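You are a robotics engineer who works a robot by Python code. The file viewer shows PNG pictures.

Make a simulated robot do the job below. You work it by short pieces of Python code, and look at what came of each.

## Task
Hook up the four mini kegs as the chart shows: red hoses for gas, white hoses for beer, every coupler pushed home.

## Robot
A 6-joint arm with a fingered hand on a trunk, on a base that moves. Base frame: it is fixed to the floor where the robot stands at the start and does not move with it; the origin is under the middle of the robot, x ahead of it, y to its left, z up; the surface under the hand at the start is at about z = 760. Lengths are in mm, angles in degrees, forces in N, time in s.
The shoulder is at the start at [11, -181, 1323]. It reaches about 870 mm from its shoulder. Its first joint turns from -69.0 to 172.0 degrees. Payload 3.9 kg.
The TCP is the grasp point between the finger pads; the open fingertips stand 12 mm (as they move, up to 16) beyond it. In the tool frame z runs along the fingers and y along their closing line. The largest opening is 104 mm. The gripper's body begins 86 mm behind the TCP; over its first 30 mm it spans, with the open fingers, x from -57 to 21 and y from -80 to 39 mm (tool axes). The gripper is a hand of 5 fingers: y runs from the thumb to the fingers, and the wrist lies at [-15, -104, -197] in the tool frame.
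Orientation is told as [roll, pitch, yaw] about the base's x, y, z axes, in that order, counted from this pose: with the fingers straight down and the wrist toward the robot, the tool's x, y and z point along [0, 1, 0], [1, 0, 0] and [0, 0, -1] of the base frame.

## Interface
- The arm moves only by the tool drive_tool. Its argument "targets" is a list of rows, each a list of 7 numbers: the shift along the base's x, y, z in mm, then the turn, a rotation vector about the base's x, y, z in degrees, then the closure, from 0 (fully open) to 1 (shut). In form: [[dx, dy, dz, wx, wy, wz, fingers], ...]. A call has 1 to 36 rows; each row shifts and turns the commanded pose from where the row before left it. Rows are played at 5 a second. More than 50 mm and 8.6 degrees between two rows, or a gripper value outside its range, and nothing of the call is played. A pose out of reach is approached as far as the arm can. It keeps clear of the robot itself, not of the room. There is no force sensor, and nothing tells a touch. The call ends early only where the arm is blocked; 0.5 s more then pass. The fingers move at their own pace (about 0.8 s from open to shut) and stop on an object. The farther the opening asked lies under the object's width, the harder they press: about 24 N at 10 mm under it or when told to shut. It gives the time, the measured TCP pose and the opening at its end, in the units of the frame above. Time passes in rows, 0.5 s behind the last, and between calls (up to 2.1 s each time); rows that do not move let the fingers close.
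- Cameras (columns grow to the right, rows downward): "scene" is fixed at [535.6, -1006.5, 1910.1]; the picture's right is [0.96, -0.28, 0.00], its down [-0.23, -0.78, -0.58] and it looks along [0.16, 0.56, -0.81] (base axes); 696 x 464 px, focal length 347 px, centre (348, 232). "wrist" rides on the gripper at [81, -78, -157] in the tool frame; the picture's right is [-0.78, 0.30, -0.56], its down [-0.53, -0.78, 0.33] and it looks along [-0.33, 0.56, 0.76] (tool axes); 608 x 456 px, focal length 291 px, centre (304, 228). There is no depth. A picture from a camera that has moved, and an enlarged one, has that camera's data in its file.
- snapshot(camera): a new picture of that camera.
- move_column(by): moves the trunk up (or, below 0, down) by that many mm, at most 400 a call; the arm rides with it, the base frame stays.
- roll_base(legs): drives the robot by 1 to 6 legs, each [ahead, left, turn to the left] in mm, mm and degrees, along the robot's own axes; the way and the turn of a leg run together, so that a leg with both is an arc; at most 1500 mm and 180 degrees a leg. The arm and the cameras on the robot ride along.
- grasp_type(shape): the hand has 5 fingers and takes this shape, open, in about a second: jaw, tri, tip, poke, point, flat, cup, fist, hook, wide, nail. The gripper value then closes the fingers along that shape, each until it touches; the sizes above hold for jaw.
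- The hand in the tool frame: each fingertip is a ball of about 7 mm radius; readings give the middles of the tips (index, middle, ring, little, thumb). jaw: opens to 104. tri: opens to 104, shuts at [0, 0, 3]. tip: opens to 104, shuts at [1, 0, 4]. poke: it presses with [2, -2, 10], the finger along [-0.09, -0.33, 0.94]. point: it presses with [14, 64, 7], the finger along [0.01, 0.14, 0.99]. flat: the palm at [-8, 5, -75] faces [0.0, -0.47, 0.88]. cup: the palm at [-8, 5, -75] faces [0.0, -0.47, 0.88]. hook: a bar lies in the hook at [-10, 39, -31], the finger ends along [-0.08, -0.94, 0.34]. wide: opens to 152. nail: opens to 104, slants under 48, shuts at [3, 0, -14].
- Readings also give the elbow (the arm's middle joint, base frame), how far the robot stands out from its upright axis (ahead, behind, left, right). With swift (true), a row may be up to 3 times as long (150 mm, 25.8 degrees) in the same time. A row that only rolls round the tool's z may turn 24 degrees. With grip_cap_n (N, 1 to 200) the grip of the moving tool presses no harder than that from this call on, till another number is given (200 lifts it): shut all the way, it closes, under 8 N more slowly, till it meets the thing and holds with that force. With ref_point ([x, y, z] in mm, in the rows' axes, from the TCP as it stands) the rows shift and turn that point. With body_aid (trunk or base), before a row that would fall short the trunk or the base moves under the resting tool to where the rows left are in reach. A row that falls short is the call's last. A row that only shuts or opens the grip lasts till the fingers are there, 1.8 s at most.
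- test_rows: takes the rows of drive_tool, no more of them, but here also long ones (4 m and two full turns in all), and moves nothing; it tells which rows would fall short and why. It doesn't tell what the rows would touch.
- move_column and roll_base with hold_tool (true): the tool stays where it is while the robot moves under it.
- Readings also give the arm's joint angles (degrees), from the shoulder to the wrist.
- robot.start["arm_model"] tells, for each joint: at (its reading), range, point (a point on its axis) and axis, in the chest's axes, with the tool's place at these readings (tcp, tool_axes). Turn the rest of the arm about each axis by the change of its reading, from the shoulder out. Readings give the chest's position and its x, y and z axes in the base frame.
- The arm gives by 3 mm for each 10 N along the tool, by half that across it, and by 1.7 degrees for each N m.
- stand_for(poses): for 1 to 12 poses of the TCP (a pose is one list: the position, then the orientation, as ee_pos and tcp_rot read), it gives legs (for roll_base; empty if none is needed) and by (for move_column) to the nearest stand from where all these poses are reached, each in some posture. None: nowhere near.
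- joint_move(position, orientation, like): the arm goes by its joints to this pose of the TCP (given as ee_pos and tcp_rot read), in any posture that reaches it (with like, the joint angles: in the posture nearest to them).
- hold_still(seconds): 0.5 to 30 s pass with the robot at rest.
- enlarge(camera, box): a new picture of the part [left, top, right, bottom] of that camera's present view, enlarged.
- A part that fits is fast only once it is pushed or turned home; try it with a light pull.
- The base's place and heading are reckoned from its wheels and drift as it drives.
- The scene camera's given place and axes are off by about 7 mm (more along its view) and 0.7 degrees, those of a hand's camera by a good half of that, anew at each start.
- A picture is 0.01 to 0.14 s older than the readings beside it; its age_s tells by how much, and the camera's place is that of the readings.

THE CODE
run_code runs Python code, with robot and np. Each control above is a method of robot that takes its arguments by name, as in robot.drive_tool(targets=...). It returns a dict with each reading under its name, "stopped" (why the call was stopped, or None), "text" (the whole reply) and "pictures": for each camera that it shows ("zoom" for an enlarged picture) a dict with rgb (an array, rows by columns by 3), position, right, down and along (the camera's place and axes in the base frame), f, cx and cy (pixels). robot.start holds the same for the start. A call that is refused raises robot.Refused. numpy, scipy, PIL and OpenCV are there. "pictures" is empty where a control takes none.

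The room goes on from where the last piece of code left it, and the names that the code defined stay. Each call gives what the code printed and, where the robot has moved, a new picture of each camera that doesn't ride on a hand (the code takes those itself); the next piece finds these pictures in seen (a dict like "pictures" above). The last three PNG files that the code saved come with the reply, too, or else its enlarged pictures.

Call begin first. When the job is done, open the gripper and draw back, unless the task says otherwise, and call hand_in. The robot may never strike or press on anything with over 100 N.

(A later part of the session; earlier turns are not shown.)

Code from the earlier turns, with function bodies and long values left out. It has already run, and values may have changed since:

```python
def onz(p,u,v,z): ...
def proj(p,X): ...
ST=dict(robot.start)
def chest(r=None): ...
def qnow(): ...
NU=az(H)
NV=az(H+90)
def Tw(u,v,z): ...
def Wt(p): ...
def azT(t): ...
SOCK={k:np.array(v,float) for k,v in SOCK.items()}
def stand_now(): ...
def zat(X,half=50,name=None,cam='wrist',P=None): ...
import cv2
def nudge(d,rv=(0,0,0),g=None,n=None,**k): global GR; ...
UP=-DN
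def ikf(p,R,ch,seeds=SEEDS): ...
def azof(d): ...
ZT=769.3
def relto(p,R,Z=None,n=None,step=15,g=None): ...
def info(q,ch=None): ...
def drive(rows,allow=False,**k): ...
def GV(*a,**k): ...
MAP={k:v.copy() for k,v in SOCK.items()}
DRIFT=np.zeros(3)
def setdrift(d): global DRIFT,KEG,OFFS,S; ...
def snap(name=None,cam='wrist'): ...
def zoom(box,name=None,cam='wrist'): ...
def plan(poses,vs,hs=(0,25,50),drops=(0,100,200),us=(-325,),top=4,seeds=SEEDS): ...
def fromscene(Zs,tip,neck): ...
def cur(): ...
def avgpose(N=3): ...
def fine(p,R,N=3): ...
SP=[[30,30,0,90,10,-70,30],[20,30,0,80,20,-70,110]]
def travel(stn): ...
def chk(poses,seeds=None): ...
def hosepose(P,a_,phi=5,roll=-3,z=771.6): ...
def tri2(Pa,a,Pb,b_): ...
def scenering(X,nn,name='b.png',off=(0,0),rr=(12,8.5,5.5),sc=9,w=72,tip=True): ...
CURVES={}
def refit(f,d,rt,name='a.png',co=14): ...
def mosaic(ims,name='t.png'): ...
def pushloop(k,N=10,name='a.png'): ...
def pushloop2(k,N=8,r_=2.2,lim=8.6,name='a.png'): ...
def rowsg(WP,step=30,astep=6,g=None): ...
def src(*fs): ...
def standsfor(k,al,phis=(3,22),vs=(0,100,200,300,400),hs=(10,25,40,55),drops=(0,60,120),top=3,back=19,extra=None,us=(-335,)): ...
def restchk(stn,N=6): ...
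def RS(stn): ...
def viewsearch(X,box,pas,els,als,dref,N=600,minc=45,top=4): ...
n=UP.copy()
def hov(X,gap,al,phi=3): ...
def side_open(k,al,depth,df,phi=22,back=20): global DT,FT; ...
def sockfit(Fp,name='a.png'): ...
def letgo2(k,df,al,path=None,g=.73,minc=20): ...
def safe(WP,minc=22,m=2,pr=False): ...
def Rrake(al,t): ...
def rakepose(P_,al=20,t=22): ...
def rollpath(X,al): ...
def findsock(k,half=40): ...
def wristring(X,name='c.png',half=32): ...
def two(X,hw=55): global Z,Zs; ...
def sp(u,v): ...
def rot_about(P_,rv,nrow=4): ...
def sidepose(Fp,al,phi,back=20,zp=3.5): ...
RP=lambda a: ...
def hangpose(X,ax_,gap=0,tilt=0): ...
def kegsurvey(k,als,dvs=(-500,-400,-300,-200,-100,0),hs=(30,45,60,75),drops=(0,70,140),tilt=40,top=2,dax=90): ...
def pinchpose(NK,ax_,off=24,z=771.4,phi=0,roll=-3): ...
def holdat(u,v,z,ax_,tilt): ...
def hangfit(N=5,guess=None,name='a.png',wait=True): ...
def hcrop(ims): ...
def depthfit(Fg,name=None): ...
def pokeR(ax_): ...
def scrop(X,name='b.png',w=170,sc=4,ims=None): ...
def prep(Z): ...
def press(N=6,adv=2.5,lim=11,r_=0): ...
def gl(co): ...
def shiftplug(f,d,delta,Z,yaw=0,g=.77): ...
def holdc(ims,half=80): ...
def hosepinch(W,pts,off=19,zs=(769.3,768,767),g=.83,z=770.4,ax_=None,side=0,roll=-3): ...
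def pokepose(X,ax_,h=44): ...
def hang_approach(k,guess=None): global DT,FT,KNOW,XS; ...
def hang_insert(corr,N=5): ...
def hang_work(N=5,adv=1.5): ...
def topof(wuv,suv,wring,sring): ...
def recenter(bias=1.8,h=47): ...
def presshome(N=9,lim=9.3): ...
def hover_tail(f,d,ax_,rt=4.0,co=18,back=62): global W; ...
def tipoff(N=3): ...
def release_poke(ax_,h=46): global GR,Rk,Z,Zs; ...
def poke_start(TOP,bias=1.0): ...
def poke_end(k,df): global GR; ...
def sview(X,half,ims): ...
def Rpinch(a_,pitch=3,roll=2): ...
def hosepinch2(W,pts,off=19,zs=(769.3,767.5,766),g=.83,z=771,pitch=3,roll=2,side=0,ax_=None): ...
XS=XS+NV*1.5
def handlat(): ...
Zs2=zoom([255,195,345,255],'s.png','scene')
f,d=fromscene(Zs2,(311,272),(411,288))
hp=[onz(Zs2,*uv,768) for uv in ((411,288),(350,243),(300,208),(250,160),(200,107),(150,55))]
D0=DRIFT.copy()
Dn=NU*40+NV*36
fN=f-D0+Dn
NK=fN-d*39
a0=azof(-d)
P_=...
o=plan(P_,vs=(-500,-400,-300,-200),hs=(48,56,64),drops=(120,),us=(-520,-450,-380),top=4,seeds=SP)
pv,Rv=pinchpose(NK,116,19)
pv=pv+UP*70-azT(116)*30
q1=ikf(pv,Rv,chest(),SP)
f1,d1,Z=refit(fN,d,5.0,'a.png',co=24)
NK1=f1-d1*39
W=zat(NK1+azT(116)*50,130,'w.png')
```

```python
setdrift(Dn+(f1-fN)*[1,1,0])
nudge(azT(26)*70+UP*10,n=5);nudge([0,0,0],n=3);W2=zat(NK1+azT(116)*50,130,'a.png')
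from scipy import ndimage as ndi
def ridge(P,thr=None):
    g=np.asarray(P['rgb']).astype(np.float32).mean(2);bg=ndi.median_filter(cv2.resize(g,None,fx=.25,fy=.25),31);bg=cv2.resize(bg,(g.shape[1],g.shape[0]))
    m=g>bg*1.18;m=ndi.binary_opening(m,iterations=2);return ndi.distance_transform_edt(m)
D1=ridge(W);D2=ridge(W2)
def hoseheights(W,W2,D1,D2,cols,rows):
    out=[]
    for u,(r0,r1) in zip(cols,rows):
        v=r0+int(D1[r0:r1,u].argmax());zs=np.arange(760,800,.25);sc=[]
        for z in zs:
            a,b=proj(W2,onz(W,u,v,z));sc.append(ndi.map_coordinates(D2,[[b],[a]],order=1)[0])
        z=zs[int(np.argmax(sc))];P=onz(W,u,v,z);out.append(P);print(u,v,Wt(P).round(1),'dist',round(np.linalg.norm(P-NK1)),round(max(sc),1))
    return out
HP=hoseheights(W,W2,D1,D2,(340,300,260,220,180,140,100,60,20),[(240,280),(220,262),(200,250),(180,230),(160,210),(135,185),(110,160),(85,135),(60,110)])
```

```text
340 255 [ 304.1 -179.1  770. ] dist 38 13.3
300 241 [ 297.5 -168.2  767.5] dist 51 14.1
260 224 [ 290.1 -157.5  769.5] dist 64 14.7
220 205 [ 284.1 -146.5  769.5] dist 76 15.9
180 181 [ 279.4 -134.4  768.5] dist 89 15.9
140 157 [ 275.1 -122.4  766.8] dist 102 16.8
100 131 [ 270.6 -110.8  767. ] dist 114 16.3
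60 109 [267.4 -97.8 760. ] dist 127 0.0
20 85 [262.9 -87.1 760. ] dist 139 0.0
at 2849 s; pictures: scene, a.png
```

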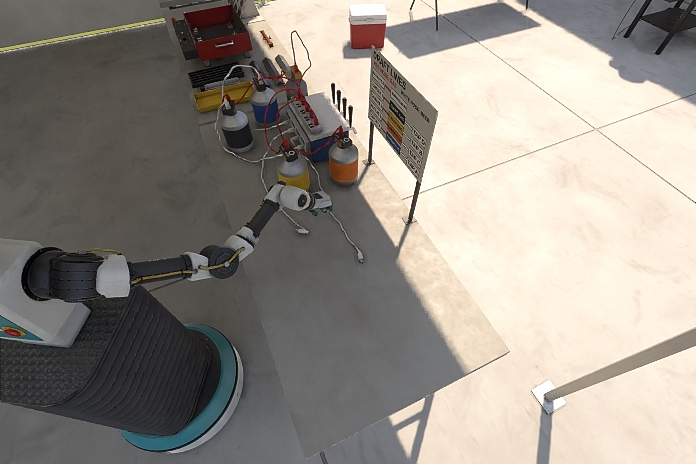

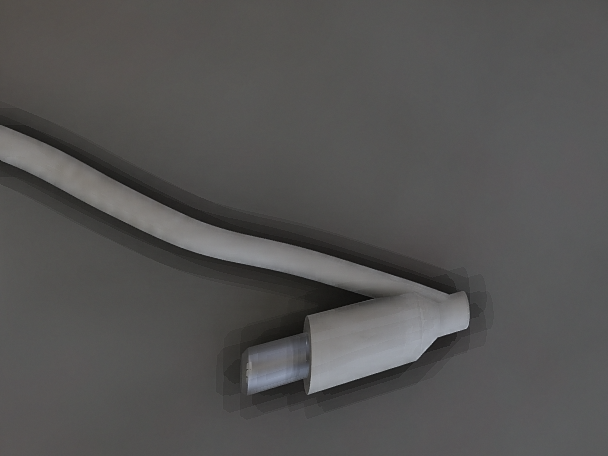

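```python
print([ (Wt(x[0]).round(1),round(x[1],2)) for x in (tri2(W,(445,304),W2,(466,311)),tri2(W,(279,320),W2,(247,371)))])
def hosepinch3(c,a_,g=.83,z=771,pitch=0,roll=1,cap=5,Z=None):
    Rp=Rpinch(a_,pitch,roll);pp=c-Rp@np.array([0,-1.5,3.5]);pp[2]=z;chk([(pp,Rp)])
    relto(pp+UP*25,Rp,*([Z] if Z is not None else []),step=20,g=g);relto(pp+UP*6,Rp,step=8);fine(pp+UP*5,Rp,N=3);ims=[];nudge(-UP*5,n=3);print('z',avgpose(2)[0][2]);holdc(ims,55)
    nudge([0,0,0],g=1.,grip_cap_n=cap);print(ST['fingertips']);holdc(ims,55);nudge(UP*7,n=5);print(ST['fingertips']);holdc(ims,55);mosaic(ims,'a.png');scrop(cur()[0])
hosepinch3(HP[3],azof(HP[4]-HP[2]))
```

```text
[(array([ 323.3, -213.2,  769.7]), np.float64(0.05)), (array([ 278.4, -184.9,  769.2]), np.float64(0.22))]
   (array([ 30.,  30.,   0.,  64.,   9., -62.,  31.]), 39, (127, 'table', 9), [(33, 'table', 9), (91, 'kegl', 15)])
  fine [-0.1  0.2 -2.1] [-0.1  0.  -0.1]
z 772.3828114673307
[[9.8, 3.6, 4.6], [-8.3, 5.4, 4.4], [-24.9, -7.3, -56.2], [-35.7, -7.4, -61.9], [1.2, -14.5, 4.3]]
[[8.6, 5.3, 4.6], [-8.1, 5.8, 4.7], [-24.8, -4.9, -63.5], [-36.2, -6.2, -68.4], [0.6, -13.5, 4.2]]
at 2859 s; pictures: scene, a.png, b.png
```

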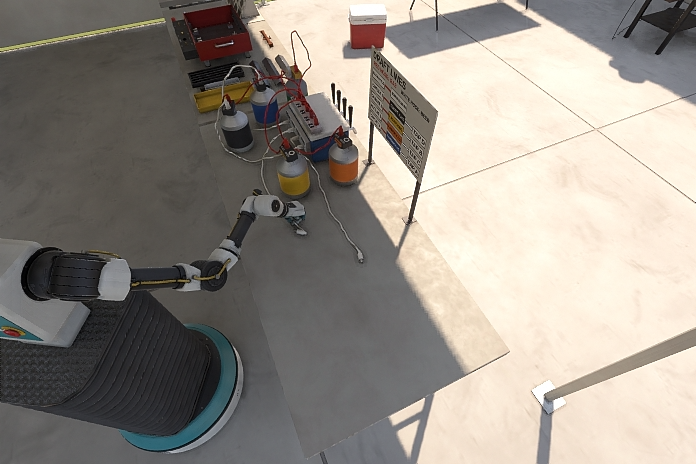

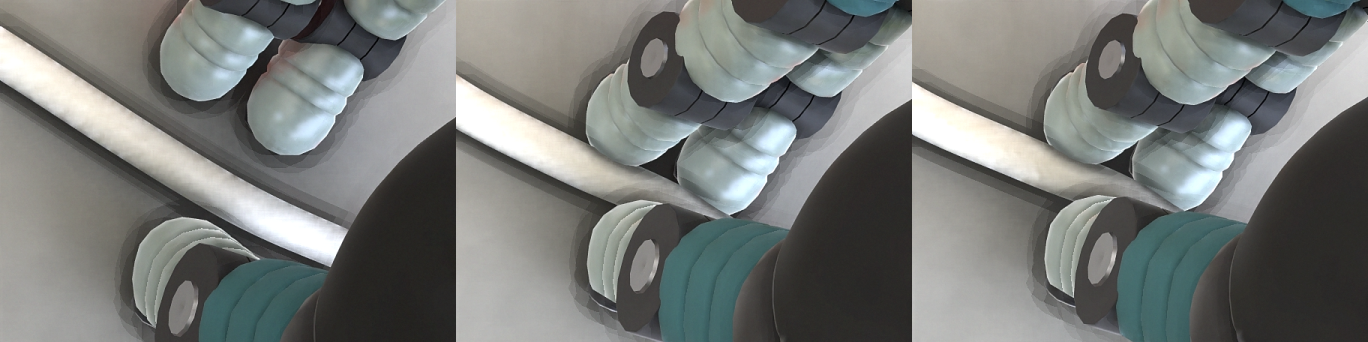

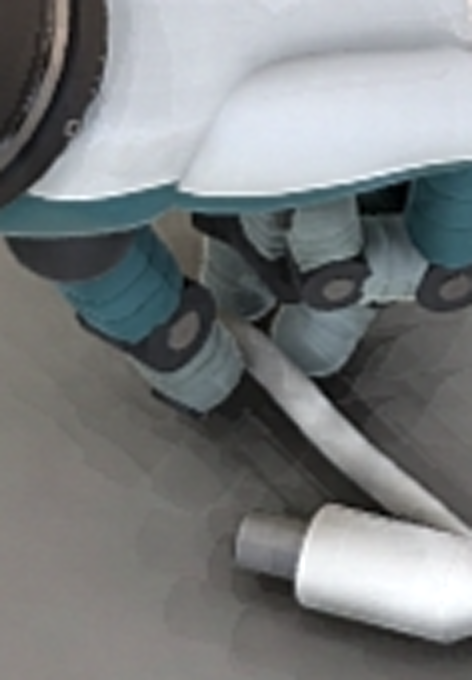

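```python
nudge([0,0,0],n=2,grip_cap_n=10);p,R=cur()
WP=[(p+UP*50+azT(116)*5,R),(p+UP*100+azT(130)*15,R)];safe(WP);drive(rowsg(WP,step=10));nudge([0,0,0],n=4);print(ST['fingertips'])
Zs=zat(cur()[0]-UP*40,32,'s.png',cam='scene');Z=snap('w.png')
```

```text
path: arm (139, 'table', 9) hand (63, 'table', 9) score 34
[[10.2, 2.8, 3.9], [-6.4, 5.5, 5.2], [-25.0, -4.0, -64.9], [-36.3, -5.0, -70.4], [0.6, -13.5, 4.2]]
at 2865 s; pictures: scene, s.png, w.png
```

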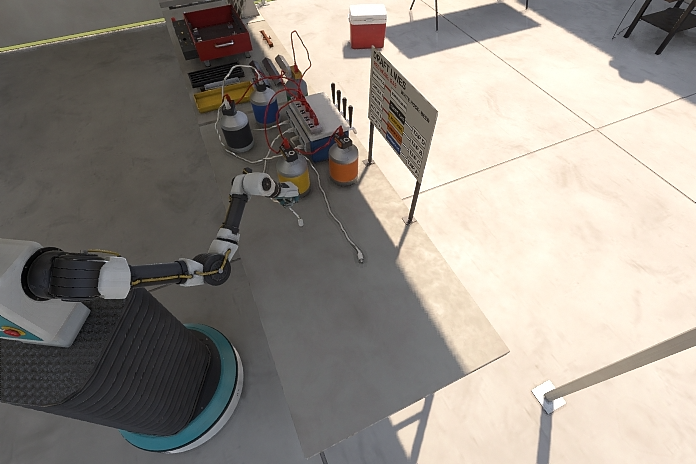

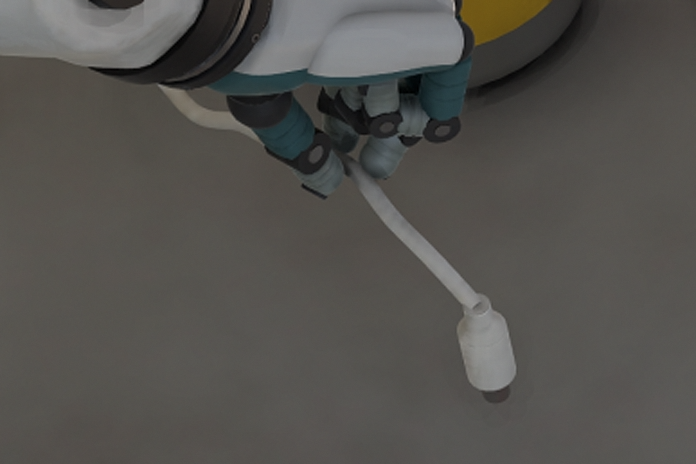

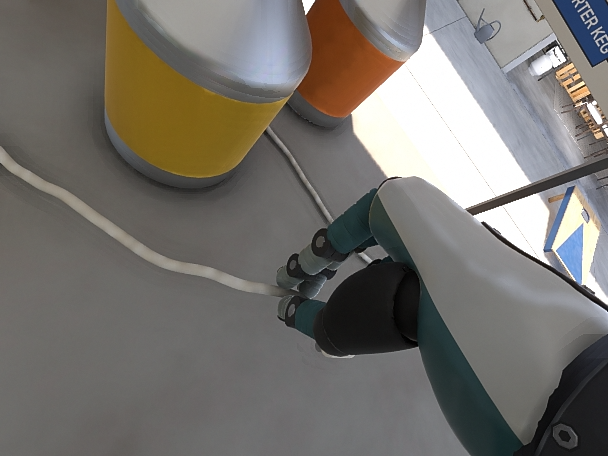

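```python
p,R=cur();print(Wt(p));a=azT(122)
WP=[(p-a*22-UP*5,R),(p-a*18-UP*22,R),(p+a*8-UP*48,R),(p+a*22-UP*72,R),(p+a*26-UP*92,R)];safe(WP);
ims=[]
drive(rowsg(WP[:3],step=8));sview(cur()[0]-UP*30,32,ims);drive(rowsg(WP[3:],step=8));sview(cur()[0]-UP*10-a*30,32,ims);mosaic(ims,'a.png');print(ST['fingertips'],Wt(cur()[0]))
```

```text
[ 275.8 -135.2  877.7]
path: arm (132, 'table', 9) hand (48, 'table', 9) score 35
[[10.2, 2.8, 3.9], [-6.4, 5.5, 5.2], [-25.0, -4.0, -64.9], [-36.3, -5.0, -70.4], [0.6, -13.5, 4.2]] [ 262.3 -112.3  784.3]
at 2869 s; pictures: scene, a.png
```

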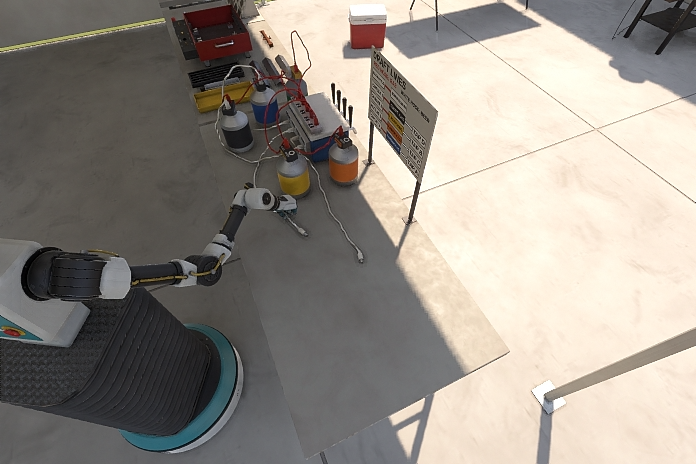

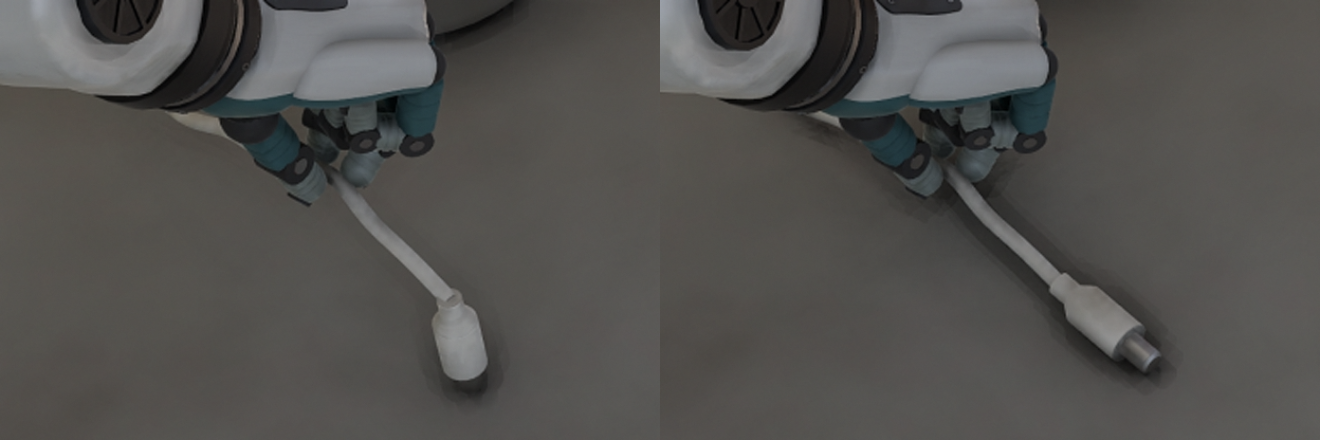

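```python
nudge(-UP*5,n=2);nudge([0,0,0],g=.8,n=3);nudge(UP*55,n=4)
Zs2=zat(Tw(300,-175,770),40,None,cam='scene')
p,R=cur();fg=Tw(262,-112,ZT)+azT(-58)*(76+39);dg=azT(-56)
pv,Rv=pinchpose(fg-dg*39,120,19);pv=pv+UP*62-azT(120)*62;safe([(pv,Rv)]);relto(pv,Rv,step=20);nudge([0,0,0],n=2)
f1,d1,Z=refit(fg,dg,5.0,'c.png',co=18);NK1=f1-d1*39;W=zat(NK1+azT(120)*10,100,'w.png');print(proj(W,NK1))
nudge(azT(30)*60+UP*5,n=5);nudge([0,0,0],n=3);W2=zat(NK1+azT(120)*10,100,'a.png');print(proj(W2,NK1))
```

```text
path: arm (155, 'table', 9) hand (94, 'table', 8) score 43
plug [ 313.7 -214.5  769.3] -71.3 score 0.31 tool [  4.1 -13.6  64.7]
[339.1 254.1]
[351.5 249. ]
at 2877 s; pictures: scene, c.png, w.png, a.png
```

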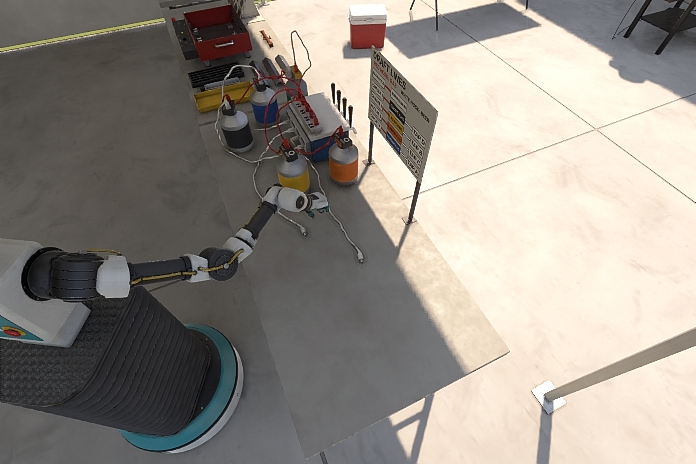

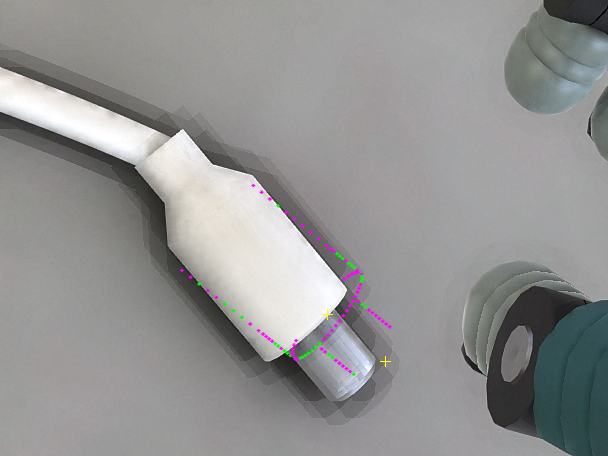

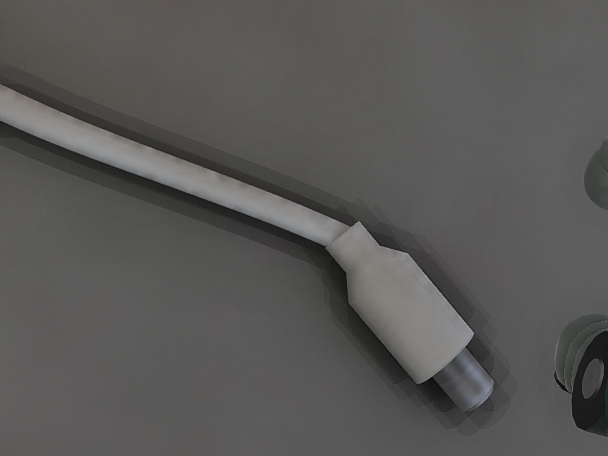

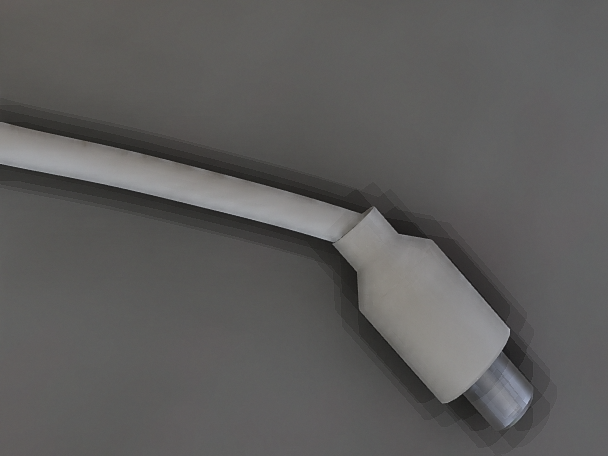

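```python
NK1,e=tri2(W,(345,238),W2,(354,227));print(Wt(NK1),e)
D1=ridge(W);D2=ridge(W2)
HP=hoseheights(W,W2,D1,D2,(300,260,220,180,140,100),[(195,240),(180,225),(165,210),(150,195),(135,180),(120,165)])
```

```text
[ 303.8 -174.5  770.5] 1.0916190930984422
300 220 [ 297.2 -165.7  770.8] dist 11 17.7
260 204 [ 291.4 -157.8  770.8] dist 21 18.0
220 189 [ 285.8 -150.3  770.2] dist 30 18.7
180 174 [ 280.3 -143.1  770.2] dist 39 18.5
140 159 [ 274.9 -136.2  770.5] dist 48 19.0
100 144 [ 269.5 -129.8  771.5] dist 56 19.6
at 2877 s; pictures: none, as the robot has not moved
```

```python
a_=azof(HP[3]-NK1);print(a_);c=NK1+azT(a_)*19.5
hosepinch3(c,a_,cap=6)
```

```text
126.7
   (array([ 29.,  35.,   0.,  64.,  22., -59.,  16.]), 39, (135, 'table', 9), [(33, 'table', 9), (97, 'kegl', 15)])
  fine [-0.4  0.8 -1.5] [ 0.  -0.3  0. ]
z 772.3838167976045
[[8.6, 7.5, 4.8], [-8.7, 9.1, 5.1], [-25.1, -7.2, -56.1], [-36.1, -8.2, -62.4], [0.3, -11.2, 4.1]]
[[8.7, 3.7, 5.6], [-8.9, 6.3, 4.6], [-25.2, -6.0, -64.0], [-36.0, -6.3, -69.7], [0.3, -11.9, 5.8]]
at 2886 s; pictures: scene, a.png, b.png
```

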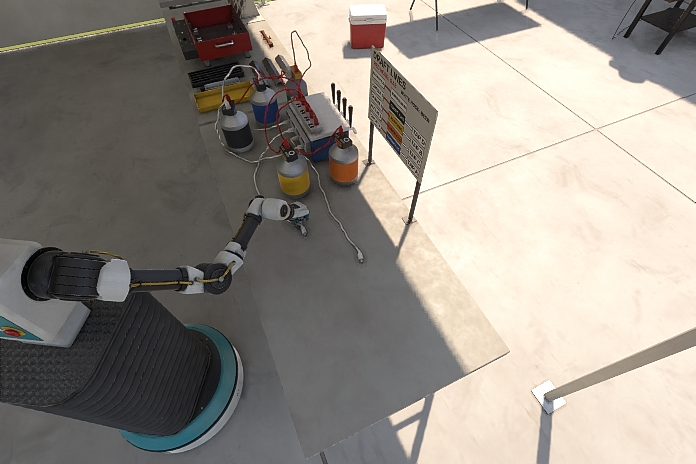

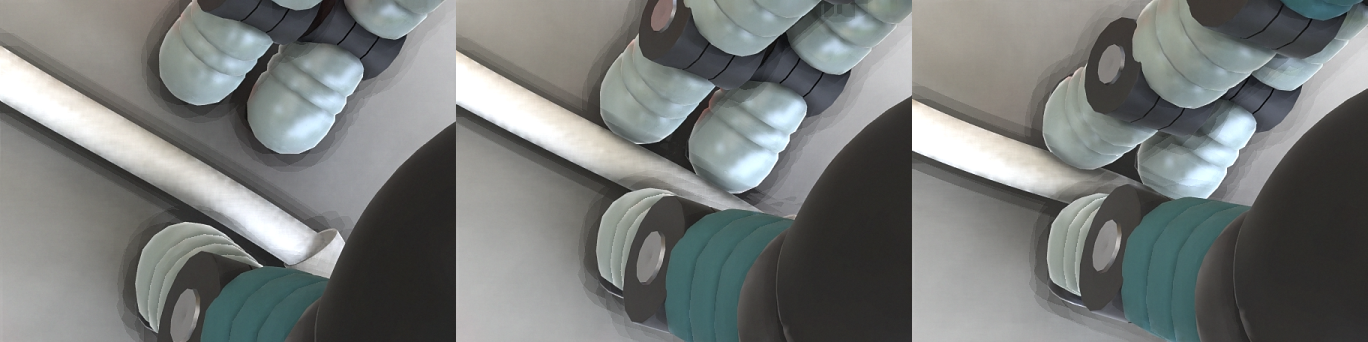

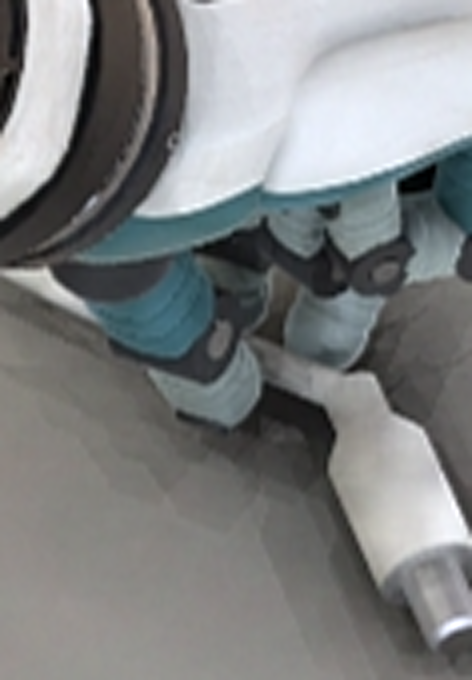

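```python
ims=[];nudge([0,0,0],n=3,grip_cap_n=10);print(ST['fingertips']);holdc(ims,45)
nudge(UP*25+azT(130)*5,n=5);print(ST['fingertips']);holdc(ims,45)
nudge(UP*40+azT(150)*15,n=6);print(ST['fingertips']);holdc(ims,45);mosaic(ims,'a.png');scrop(cur()[0]-UP*15)
```

```text
[[9.4, 4.3, 5.0], [-8.9, 6.3, 4.6], [-25.8, -3.9, -64.8], [-37.1, -6.5, -69.6], [0.3, -11.9, 5.8]]
[[11.0, 4.1, 5.0], [-7.9, 6.5, 5.2], [-24.9, -3.9, -66.0], [-37.1, -6.5, -69.6], [0.3, -11.9, 5.8]]
[[11.0, 4.1, 5.0], [-7.9, 6.5, 5.2], [-24.9, -3.9, -66.0], [-37.1, -6.5, -69.6], [0.3, -11.9, 5.8]]
at 2891 s; pictures: scene, a.png, b.png
```

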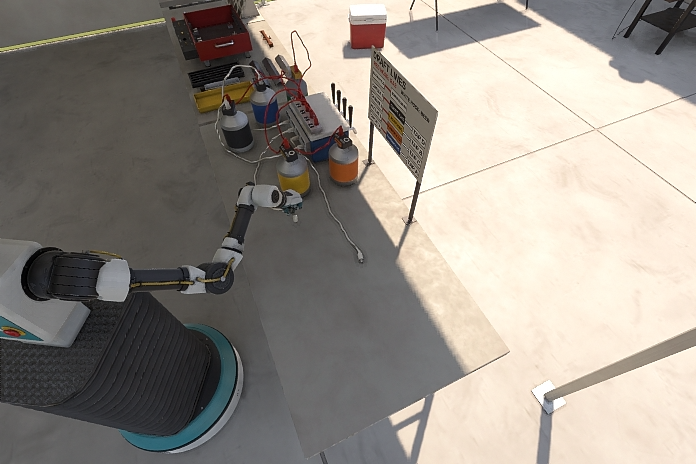

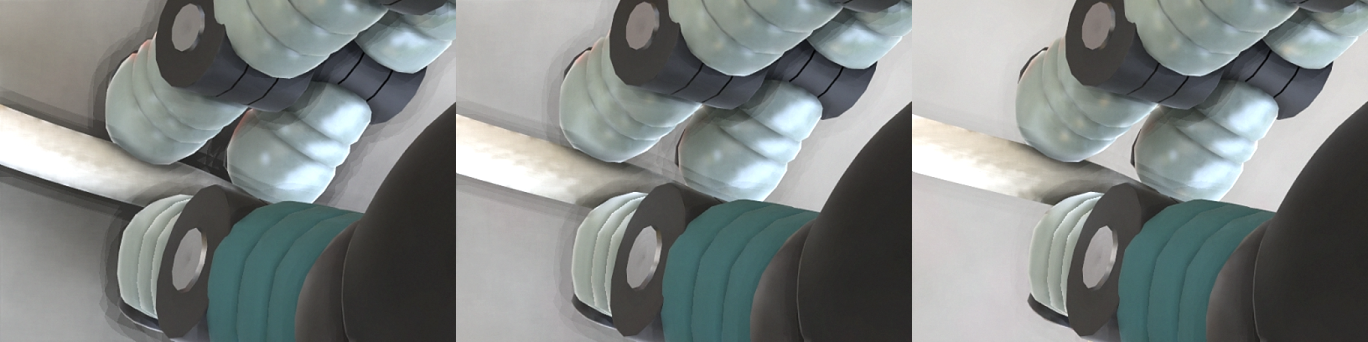

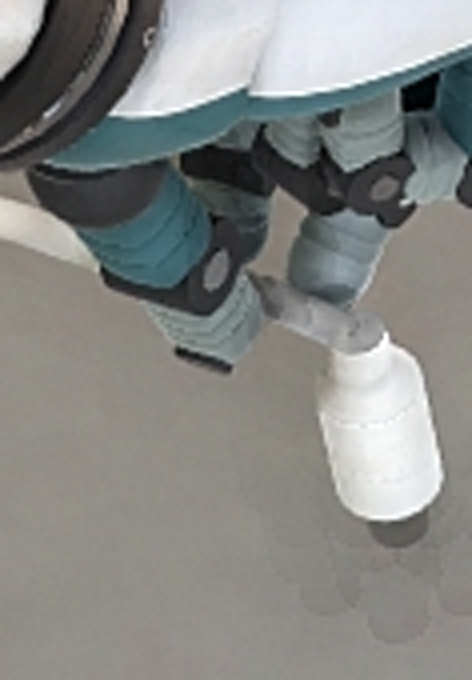

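```python
X=SOCK['lB'];print(Wt(X),Wt(cur()[0]))
for ax_ in (140,155):
    P_=[holdat(260,-70,1090,ax_,22),hangpose(X+UP*55,ax_,0,25),hangpose(X,ax_,-16,25),pokepose(X,ax_,37)]
    o=plan(P_,vs=(-480,-408,-330,-250),hs=(56,64.6,72),drops=(20,120),us=(-434,-380),top=4,seeds=SP)
WP=[holdat(265,-140,930,132,8),holdat(255,-110,1020,140,18),holdat(260,-70,1090,148,22)]
safe(WP);drive(rowsg(WP,step=20,astep=4));print(ST['fingertips'],np.round(qnow()))
Zs=zoom([205,90,375,250],'s.png','scene')
```

```text
[364.   18.4 986. ] [ 275.8 -145.7  843.3]
   (28.8, 29, (183, 'kegl', 16), (-380, -408, 64.6, 120), [[37, 40, 109, 24, -83, 22], [60, 25, 71, 13, -67, 4], [52, 25, 71, 14, -59, 5], [58, 29, 64, 22, -64, 3]])
   (26.9, 27, (183, 'kegl', 16), (-380, -408, 64.6, 20), [[24, 35, 104, 18, -69, 22], [50, 23, 64, 13, -53, 4], [45, 22, 58, 13, -43, 4], [51, 26, 52, 22, -49, 0]])
   (25.9, 26, (185, 'kegl', 16), (-434, -330, 56, 120), [[41, 40, 103, 32, -79, 13], [65, 24, 63, 21, -64, -6], [58, 24, 63, 22, -57, -6], [67, 26, 51, 28, -61, -10]])
   (25.4, 25, (182, 'kegl', 16), (-380, -480, 72, 120), [[40, 41, 102, 20, -81, 23], [65, 28, 59, 10, -61, 5], [57, 28, 59, 10, -53, 8], [64, 31, 50, 19, -57, 4]])
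   (30.2, 30, (186, 'kegl', 16), (-380, -408, 64.6, 120), [[34, 51, 107, 46, -73, 14], [61, 31, 70, 34, -68, -11], [53, 31, 70, 36, -60, -12], [64, 32, 55, 40, -65, -17]])
   (26.8, 27, (185, 'kegl', 17), (-380, -330, 56, 20), [[21, 43, 107, 45, -63, 4], [48, 26, 71, 39, -60, -18], [43, 25, 66, 41, -52, -23], [54, 27, 52, 45, -58, -27]])
   (26.4, 26, (186, 'kegl', 17), (-380, -330, 56, 120), [[34, 49, 112, 51, -74, 10], [58, 28, 78, 38, -73, -13], [50, 28, 78, 39, -65, -14], [60, 29, 64, 43, -71, -18]])
   (14.4, 14, (185, 'kegl', 17), (-380, -408, 64.6, 20), [[22, 44, 102, 40, -61, 9], [51, 29, 63, 36, -55, -16], [47, 28, 57, 39, -47, -21], [60, 30, 39, 44, -52, -28]])
path: arm (166, 'table', 18) hand (93, 'kegl', 15) score 37
[[11.0, 4.1, 5.0], [-7.9, 6.5, 5.2], [-24.9, -3.9, -66.0], [-37.1, -6.5, -69.6], [1.0, -11.3, 6.0]] [ 44.  44.   0.  94.  38. -76.   8.]
at 2897 s; pictures: scene, s.png
```

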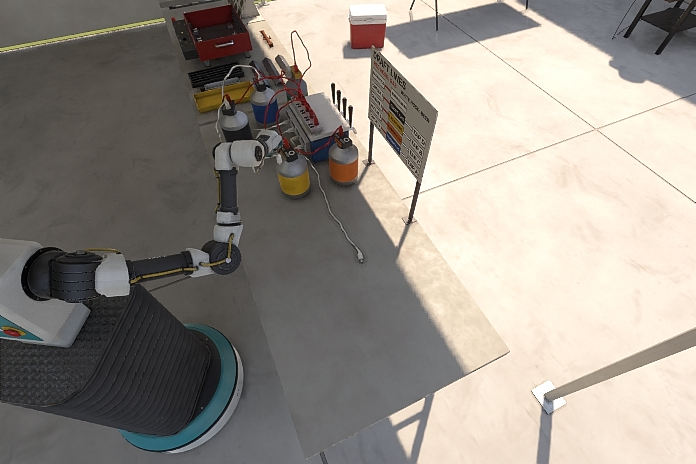

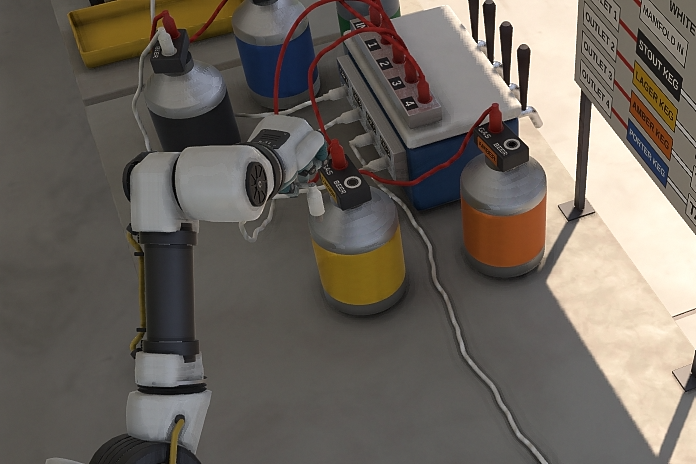

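```python
RS((-400,-345,63,120));print(stand_now(),Wt(cur()[0]),ST['fingertips'][0],ST['fingertips'][4])
Z=snap('w.png');print(proj(Z,SOCK['lB']),proj(Z,SOCK['lG']))
```

```text
no ik at [-400. -345.   65.  120.]
Traceback (most recent call last):
  File "code630", line 1, in <module>
    RS((-400,-345,63,120));print(stand_now(),Wt(cur()[0]),ST['fingertips'][0],ST['fingertips'][4])
    ~~^^^^^^^^^^^^^^^^^^^^
  File "code452", line 15, in RS
    if not restchk(stn): raise Halt('restand path')
                         ^^^^^^^^^^^^^^^^^^^^^^^^^^
Halt: restand path
at 2897 s; pictures: none, as the robot has not moved
```

```python
p,R=hangpose(SOCK['lB'],152,0,25);WP=[(p+UP*62-NU*25-NV*20,R)];safe(WP);drive(rowsg(WP,step=16,astep=3))
RS((-400,-360,63,120));print(stand_now(),Wt(cur()[0]),ST['fingertips'][0],ST['fingertips'][4])
Z=snap('w.png');print(proj(Z,SOCK['lB']),proj(Z,SOCK['lG']))
```

```text
path: arm (236, 'table', 18) hand (113, 'pllG', 9) score 37
restand path clearance (226, 'table', 18) score 41
at new stand (array([ 51.,  38.,   0.,  85.,  38., -72.,  -2.]), 41, (113, 'pllG', 9))
stand (-403, -361, 63.1, 120.0) None
(-403, -361, 63.1, 120.0) [ 315.1    8.8 1103.5] [11.0, 4.1, 5.0] [1.0, -11.3, 6.0]
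[256.6 352.2] [243.3 311.3]
at 2905 s; pictures: scene, w.png
```

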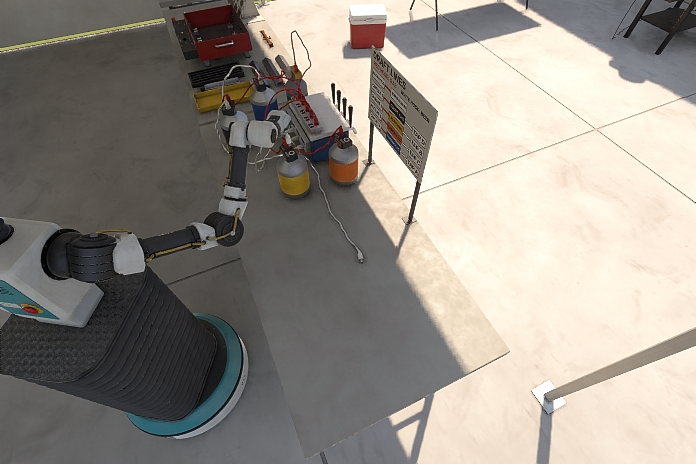

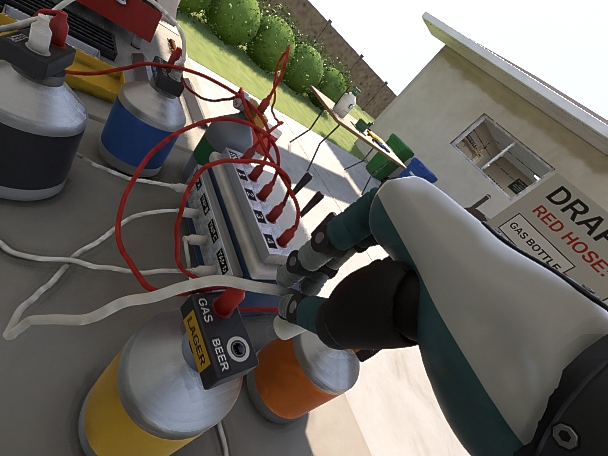

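```python
X=onz(Z,238,349,MAP['lB'][2]);d_=X-MAP['lB'];d_[2]=0;setdrift(d_);print(Wt(DRIFT+NU*300.7))
X=findsock('lB',half=34)
p,R=hangpose(X,152,0,25);p=p+R[:,0]*-4;WP=[(p+UP*55,R),(p+UP*34,R)];safe(WP);drive(rowsg(WP,step=10,astep=3));nudge([0,0,0],n=6)
hang_approach('lB')
```

```text
[23.  42.8  0. ]
socket lB [636.1 114.  986.3] vs map [ 0.4 -0.1  0.3] z-based [0.6 0.1 0. ] inl 1.0 elev 51
z-based [345.3  22.8 986. ] size [345.1  22.7 986.3] best [345.2  22.8 986.1] inl 1.0
path: arm (224, 'kegl', 16) hand (77, 'pllG', 9) score 42
socket lB [635.6 114.2 988.5] vs map [-0.6  0.1  2.5] z-based [1.1 1.2 0. ] inl 1.0 elev 50
z-based [346.5  23.9 986. ] size [344.6  23.1 988.5] best [345.8  23.6 986.9] inl 1.0
0.5 F tool [-22.2 -18.   42.2] neck tool [-17.5  -6.4   5.3] d [ 0.2  0.1 -1. ]
0.49 F tool [-22.2 -18.   42.4] neck tool [-17.6  -6.4   5.4] d [ 0.2  0.1 -1. ]
0.5 F tool [-22.2 -18.   42.3] neck tool [-17.3  -6.6   5.3] d [ 0.2  0.1 -1. ]
path: arm (205, 'kegl', 16) hand (54, 'pllG', 9) score 45
  fine [ 0.3  2.4 -2.5] [ 0.4 -0.1  0.1]
px/mm u [ 7.  -0.6] v [-2.4 -8.8] z [ 5.2 -4. ]
px per mm: u [12.9 -4. ] v [-4.5 -8.5] z [ -1.9 -10.6]
[11.0, 4.1, 5.0]
at 2921 s; pictures: scene, t.png, a.png, b.png
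```

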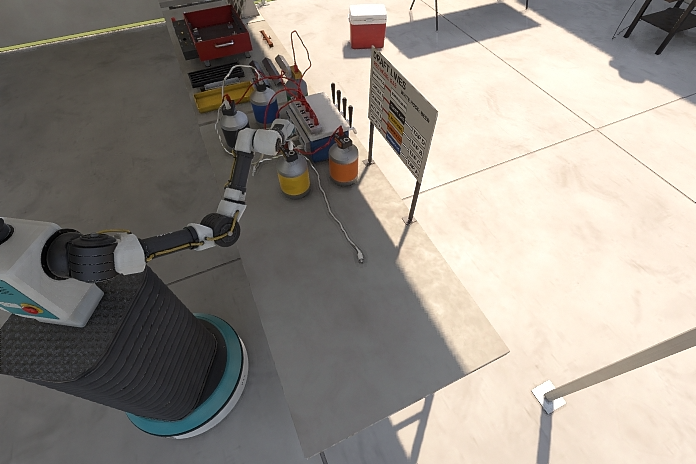

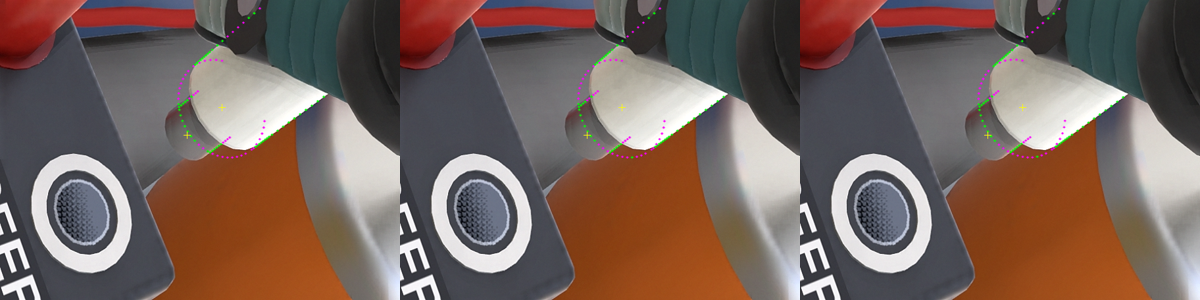

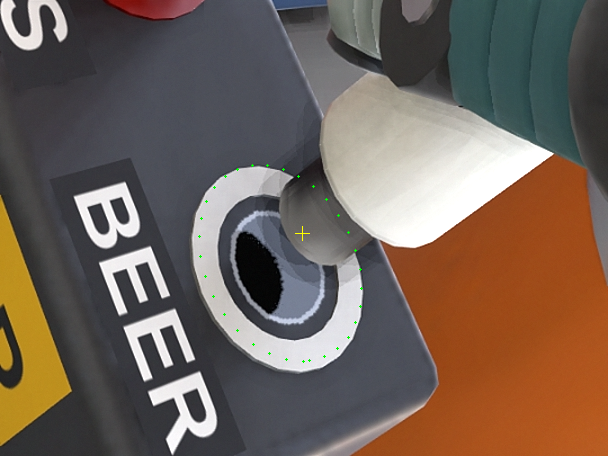

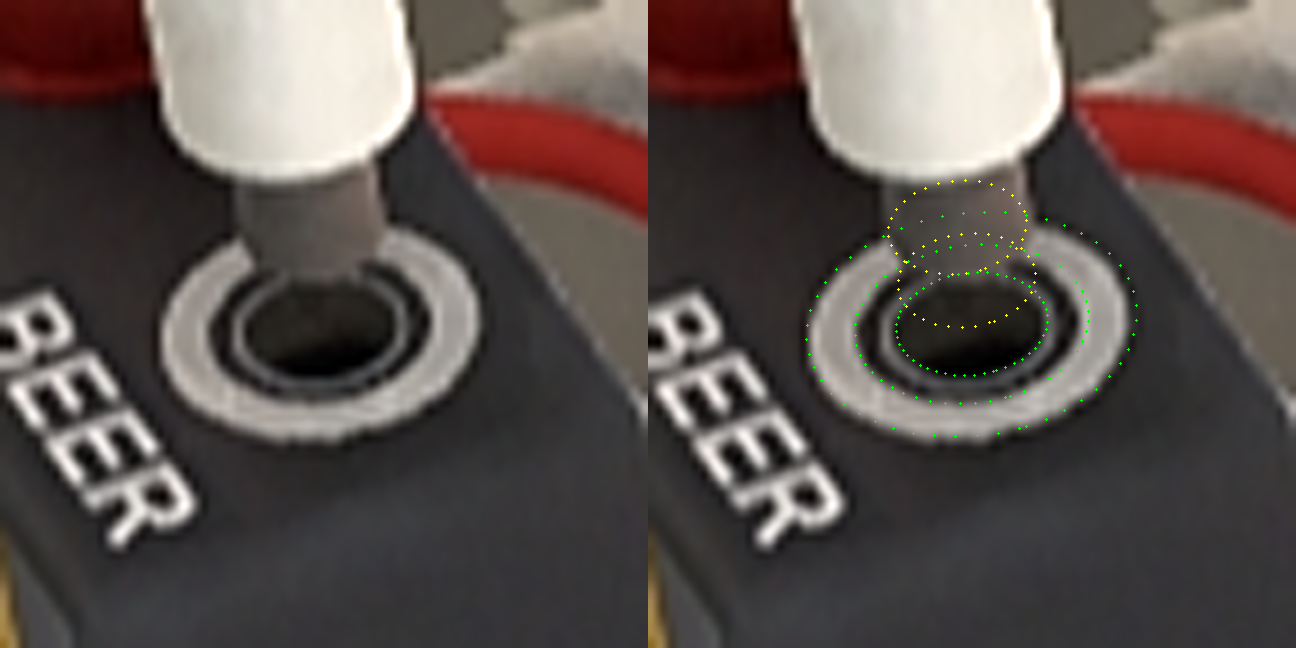

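```python
nudge(-NU*1.0-NV*2.0-UP*3,n=5);nudge([0,0,0],n=8)
Z=wristring(XS,'a.png',half=45);Zs=scenering(XS,n,'b.png')
```

```text
px/mm u [ 6.8 -0.6] v [-2.4 -8.7] z [ 5.2 -4. ]
px per mm: u [12.9 -4. ] v [-4.5 -8.5] z [ -1.9 -10.6]
at 2924 s; pictures: scene, a.png, b.png
```

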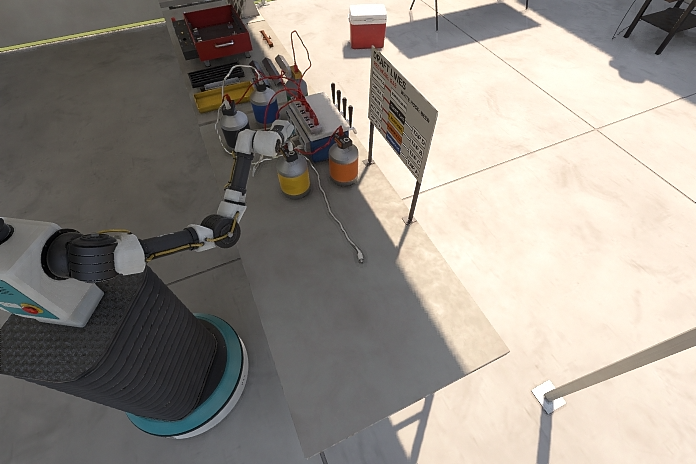

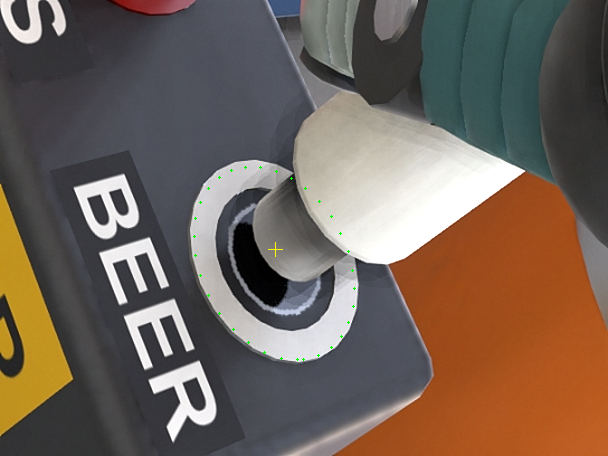

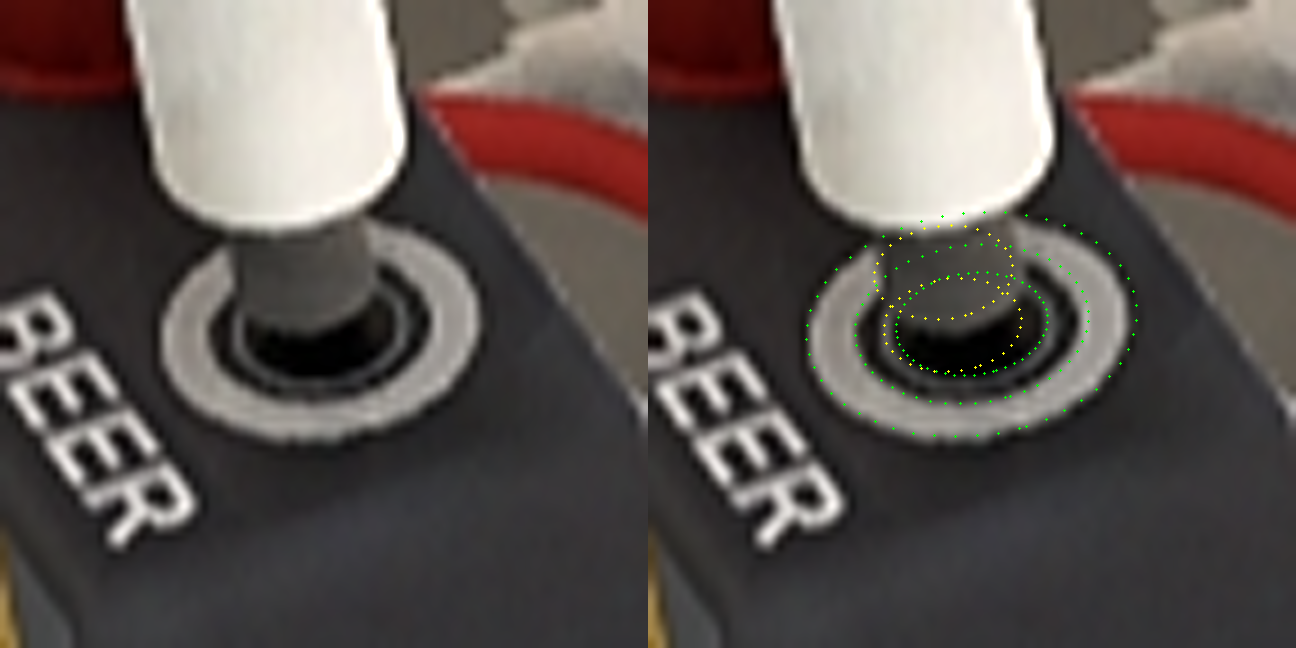

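```python
nudge(NU*.3-NV*.9,n=3);nudge([0,0,0],n=4);ims=[]
for dz in (4,4,3):
    nudge(-n*dz,n=4);hcrop(ims)
mosaic(ims,'a.png');scrop(XS+n*22,w=150);print(ST['fingertips'])
```

```text
[[11.0, 4.1, 5.0], [-7.9, 6.5, 5.2], [-24.9, -3.9, -66.0], [-37.1, -6.5, -69.6], [1.0, -11.3, 6.0]]
at 2930 s; pictures: scene, a.png, b.png
```

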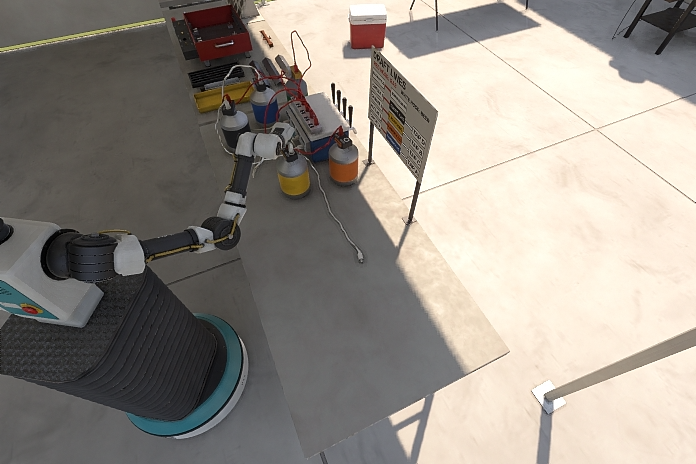

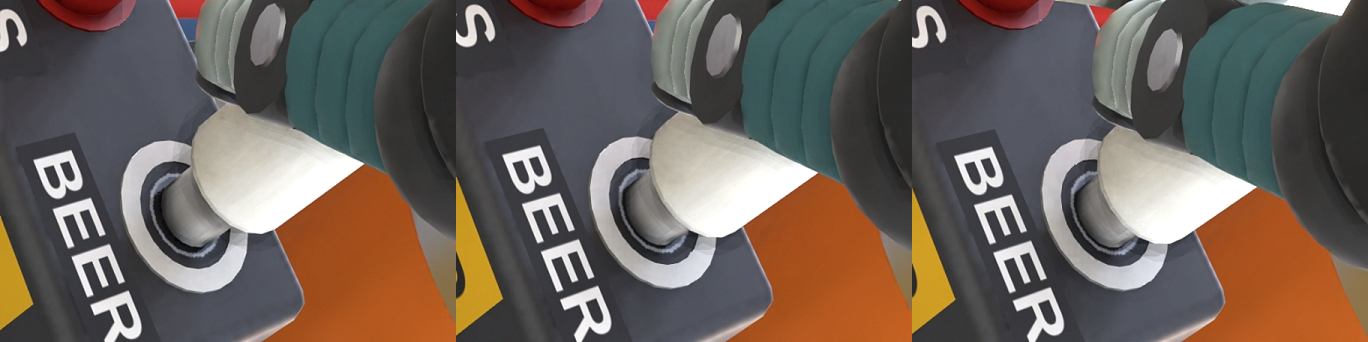

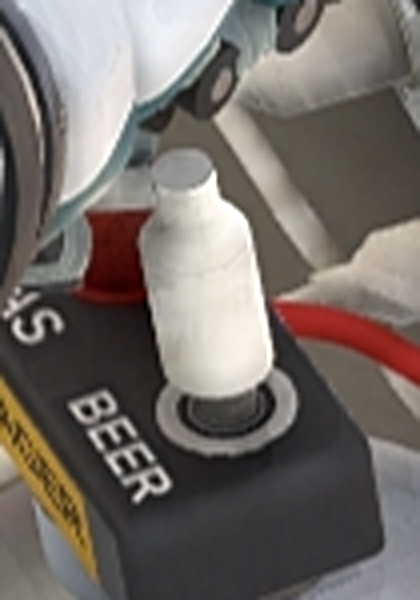

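```python
hang_work(4,.6)
```

```text
[[11.0, 4.1, 5.0], [-7.9, 6.5, 5.2]] [1.0, -11.3, 6.0]
at 2938 s; pictures: scene, a.png, b.png
```

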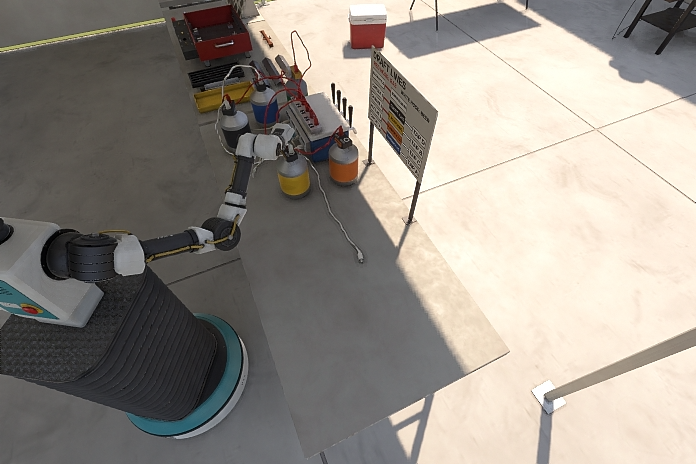

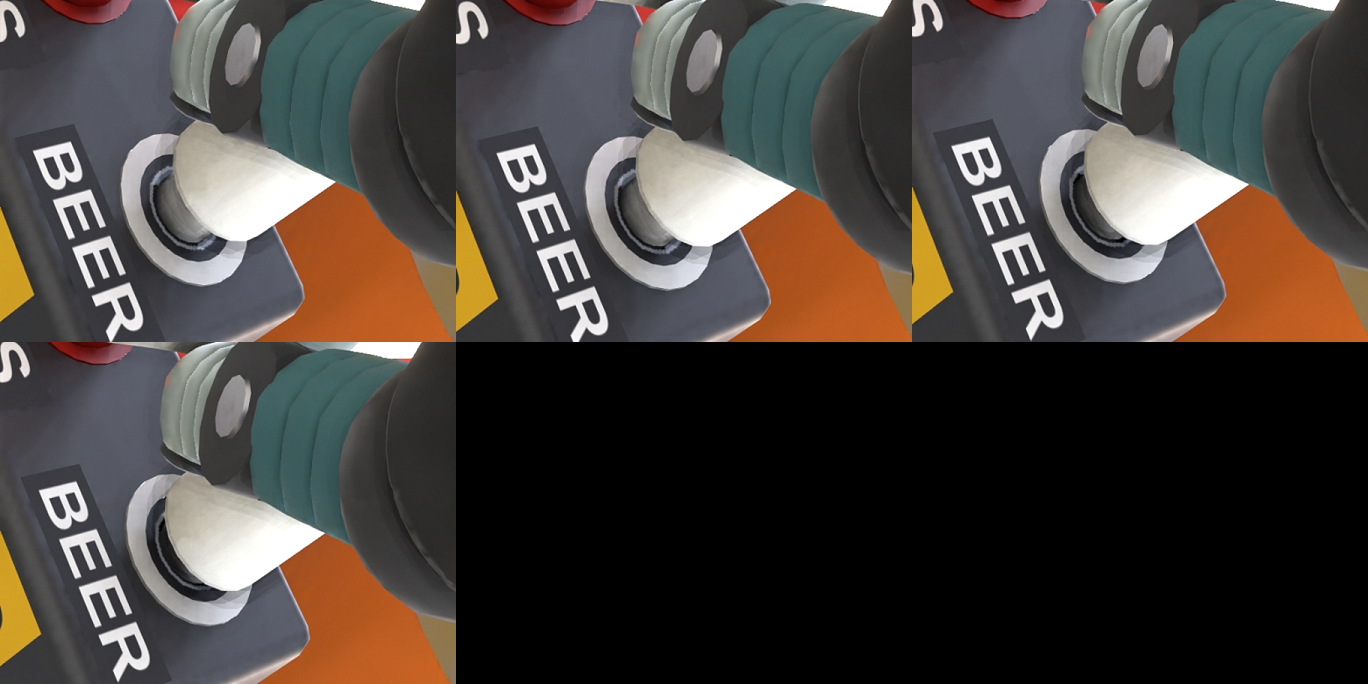

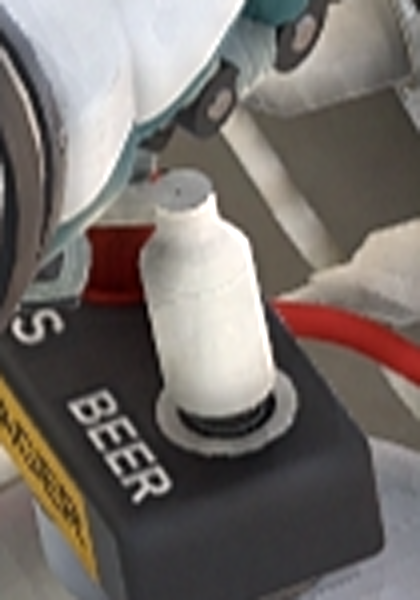

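```python
hang_work(4,.8)
```

```text
[[11.0, 4.1, 5.0], [-8.0, 8.4, 5.0]] [1.0, -11.3, 6.0]
at 2946 s; pictures: scene, a.png, b.png
```

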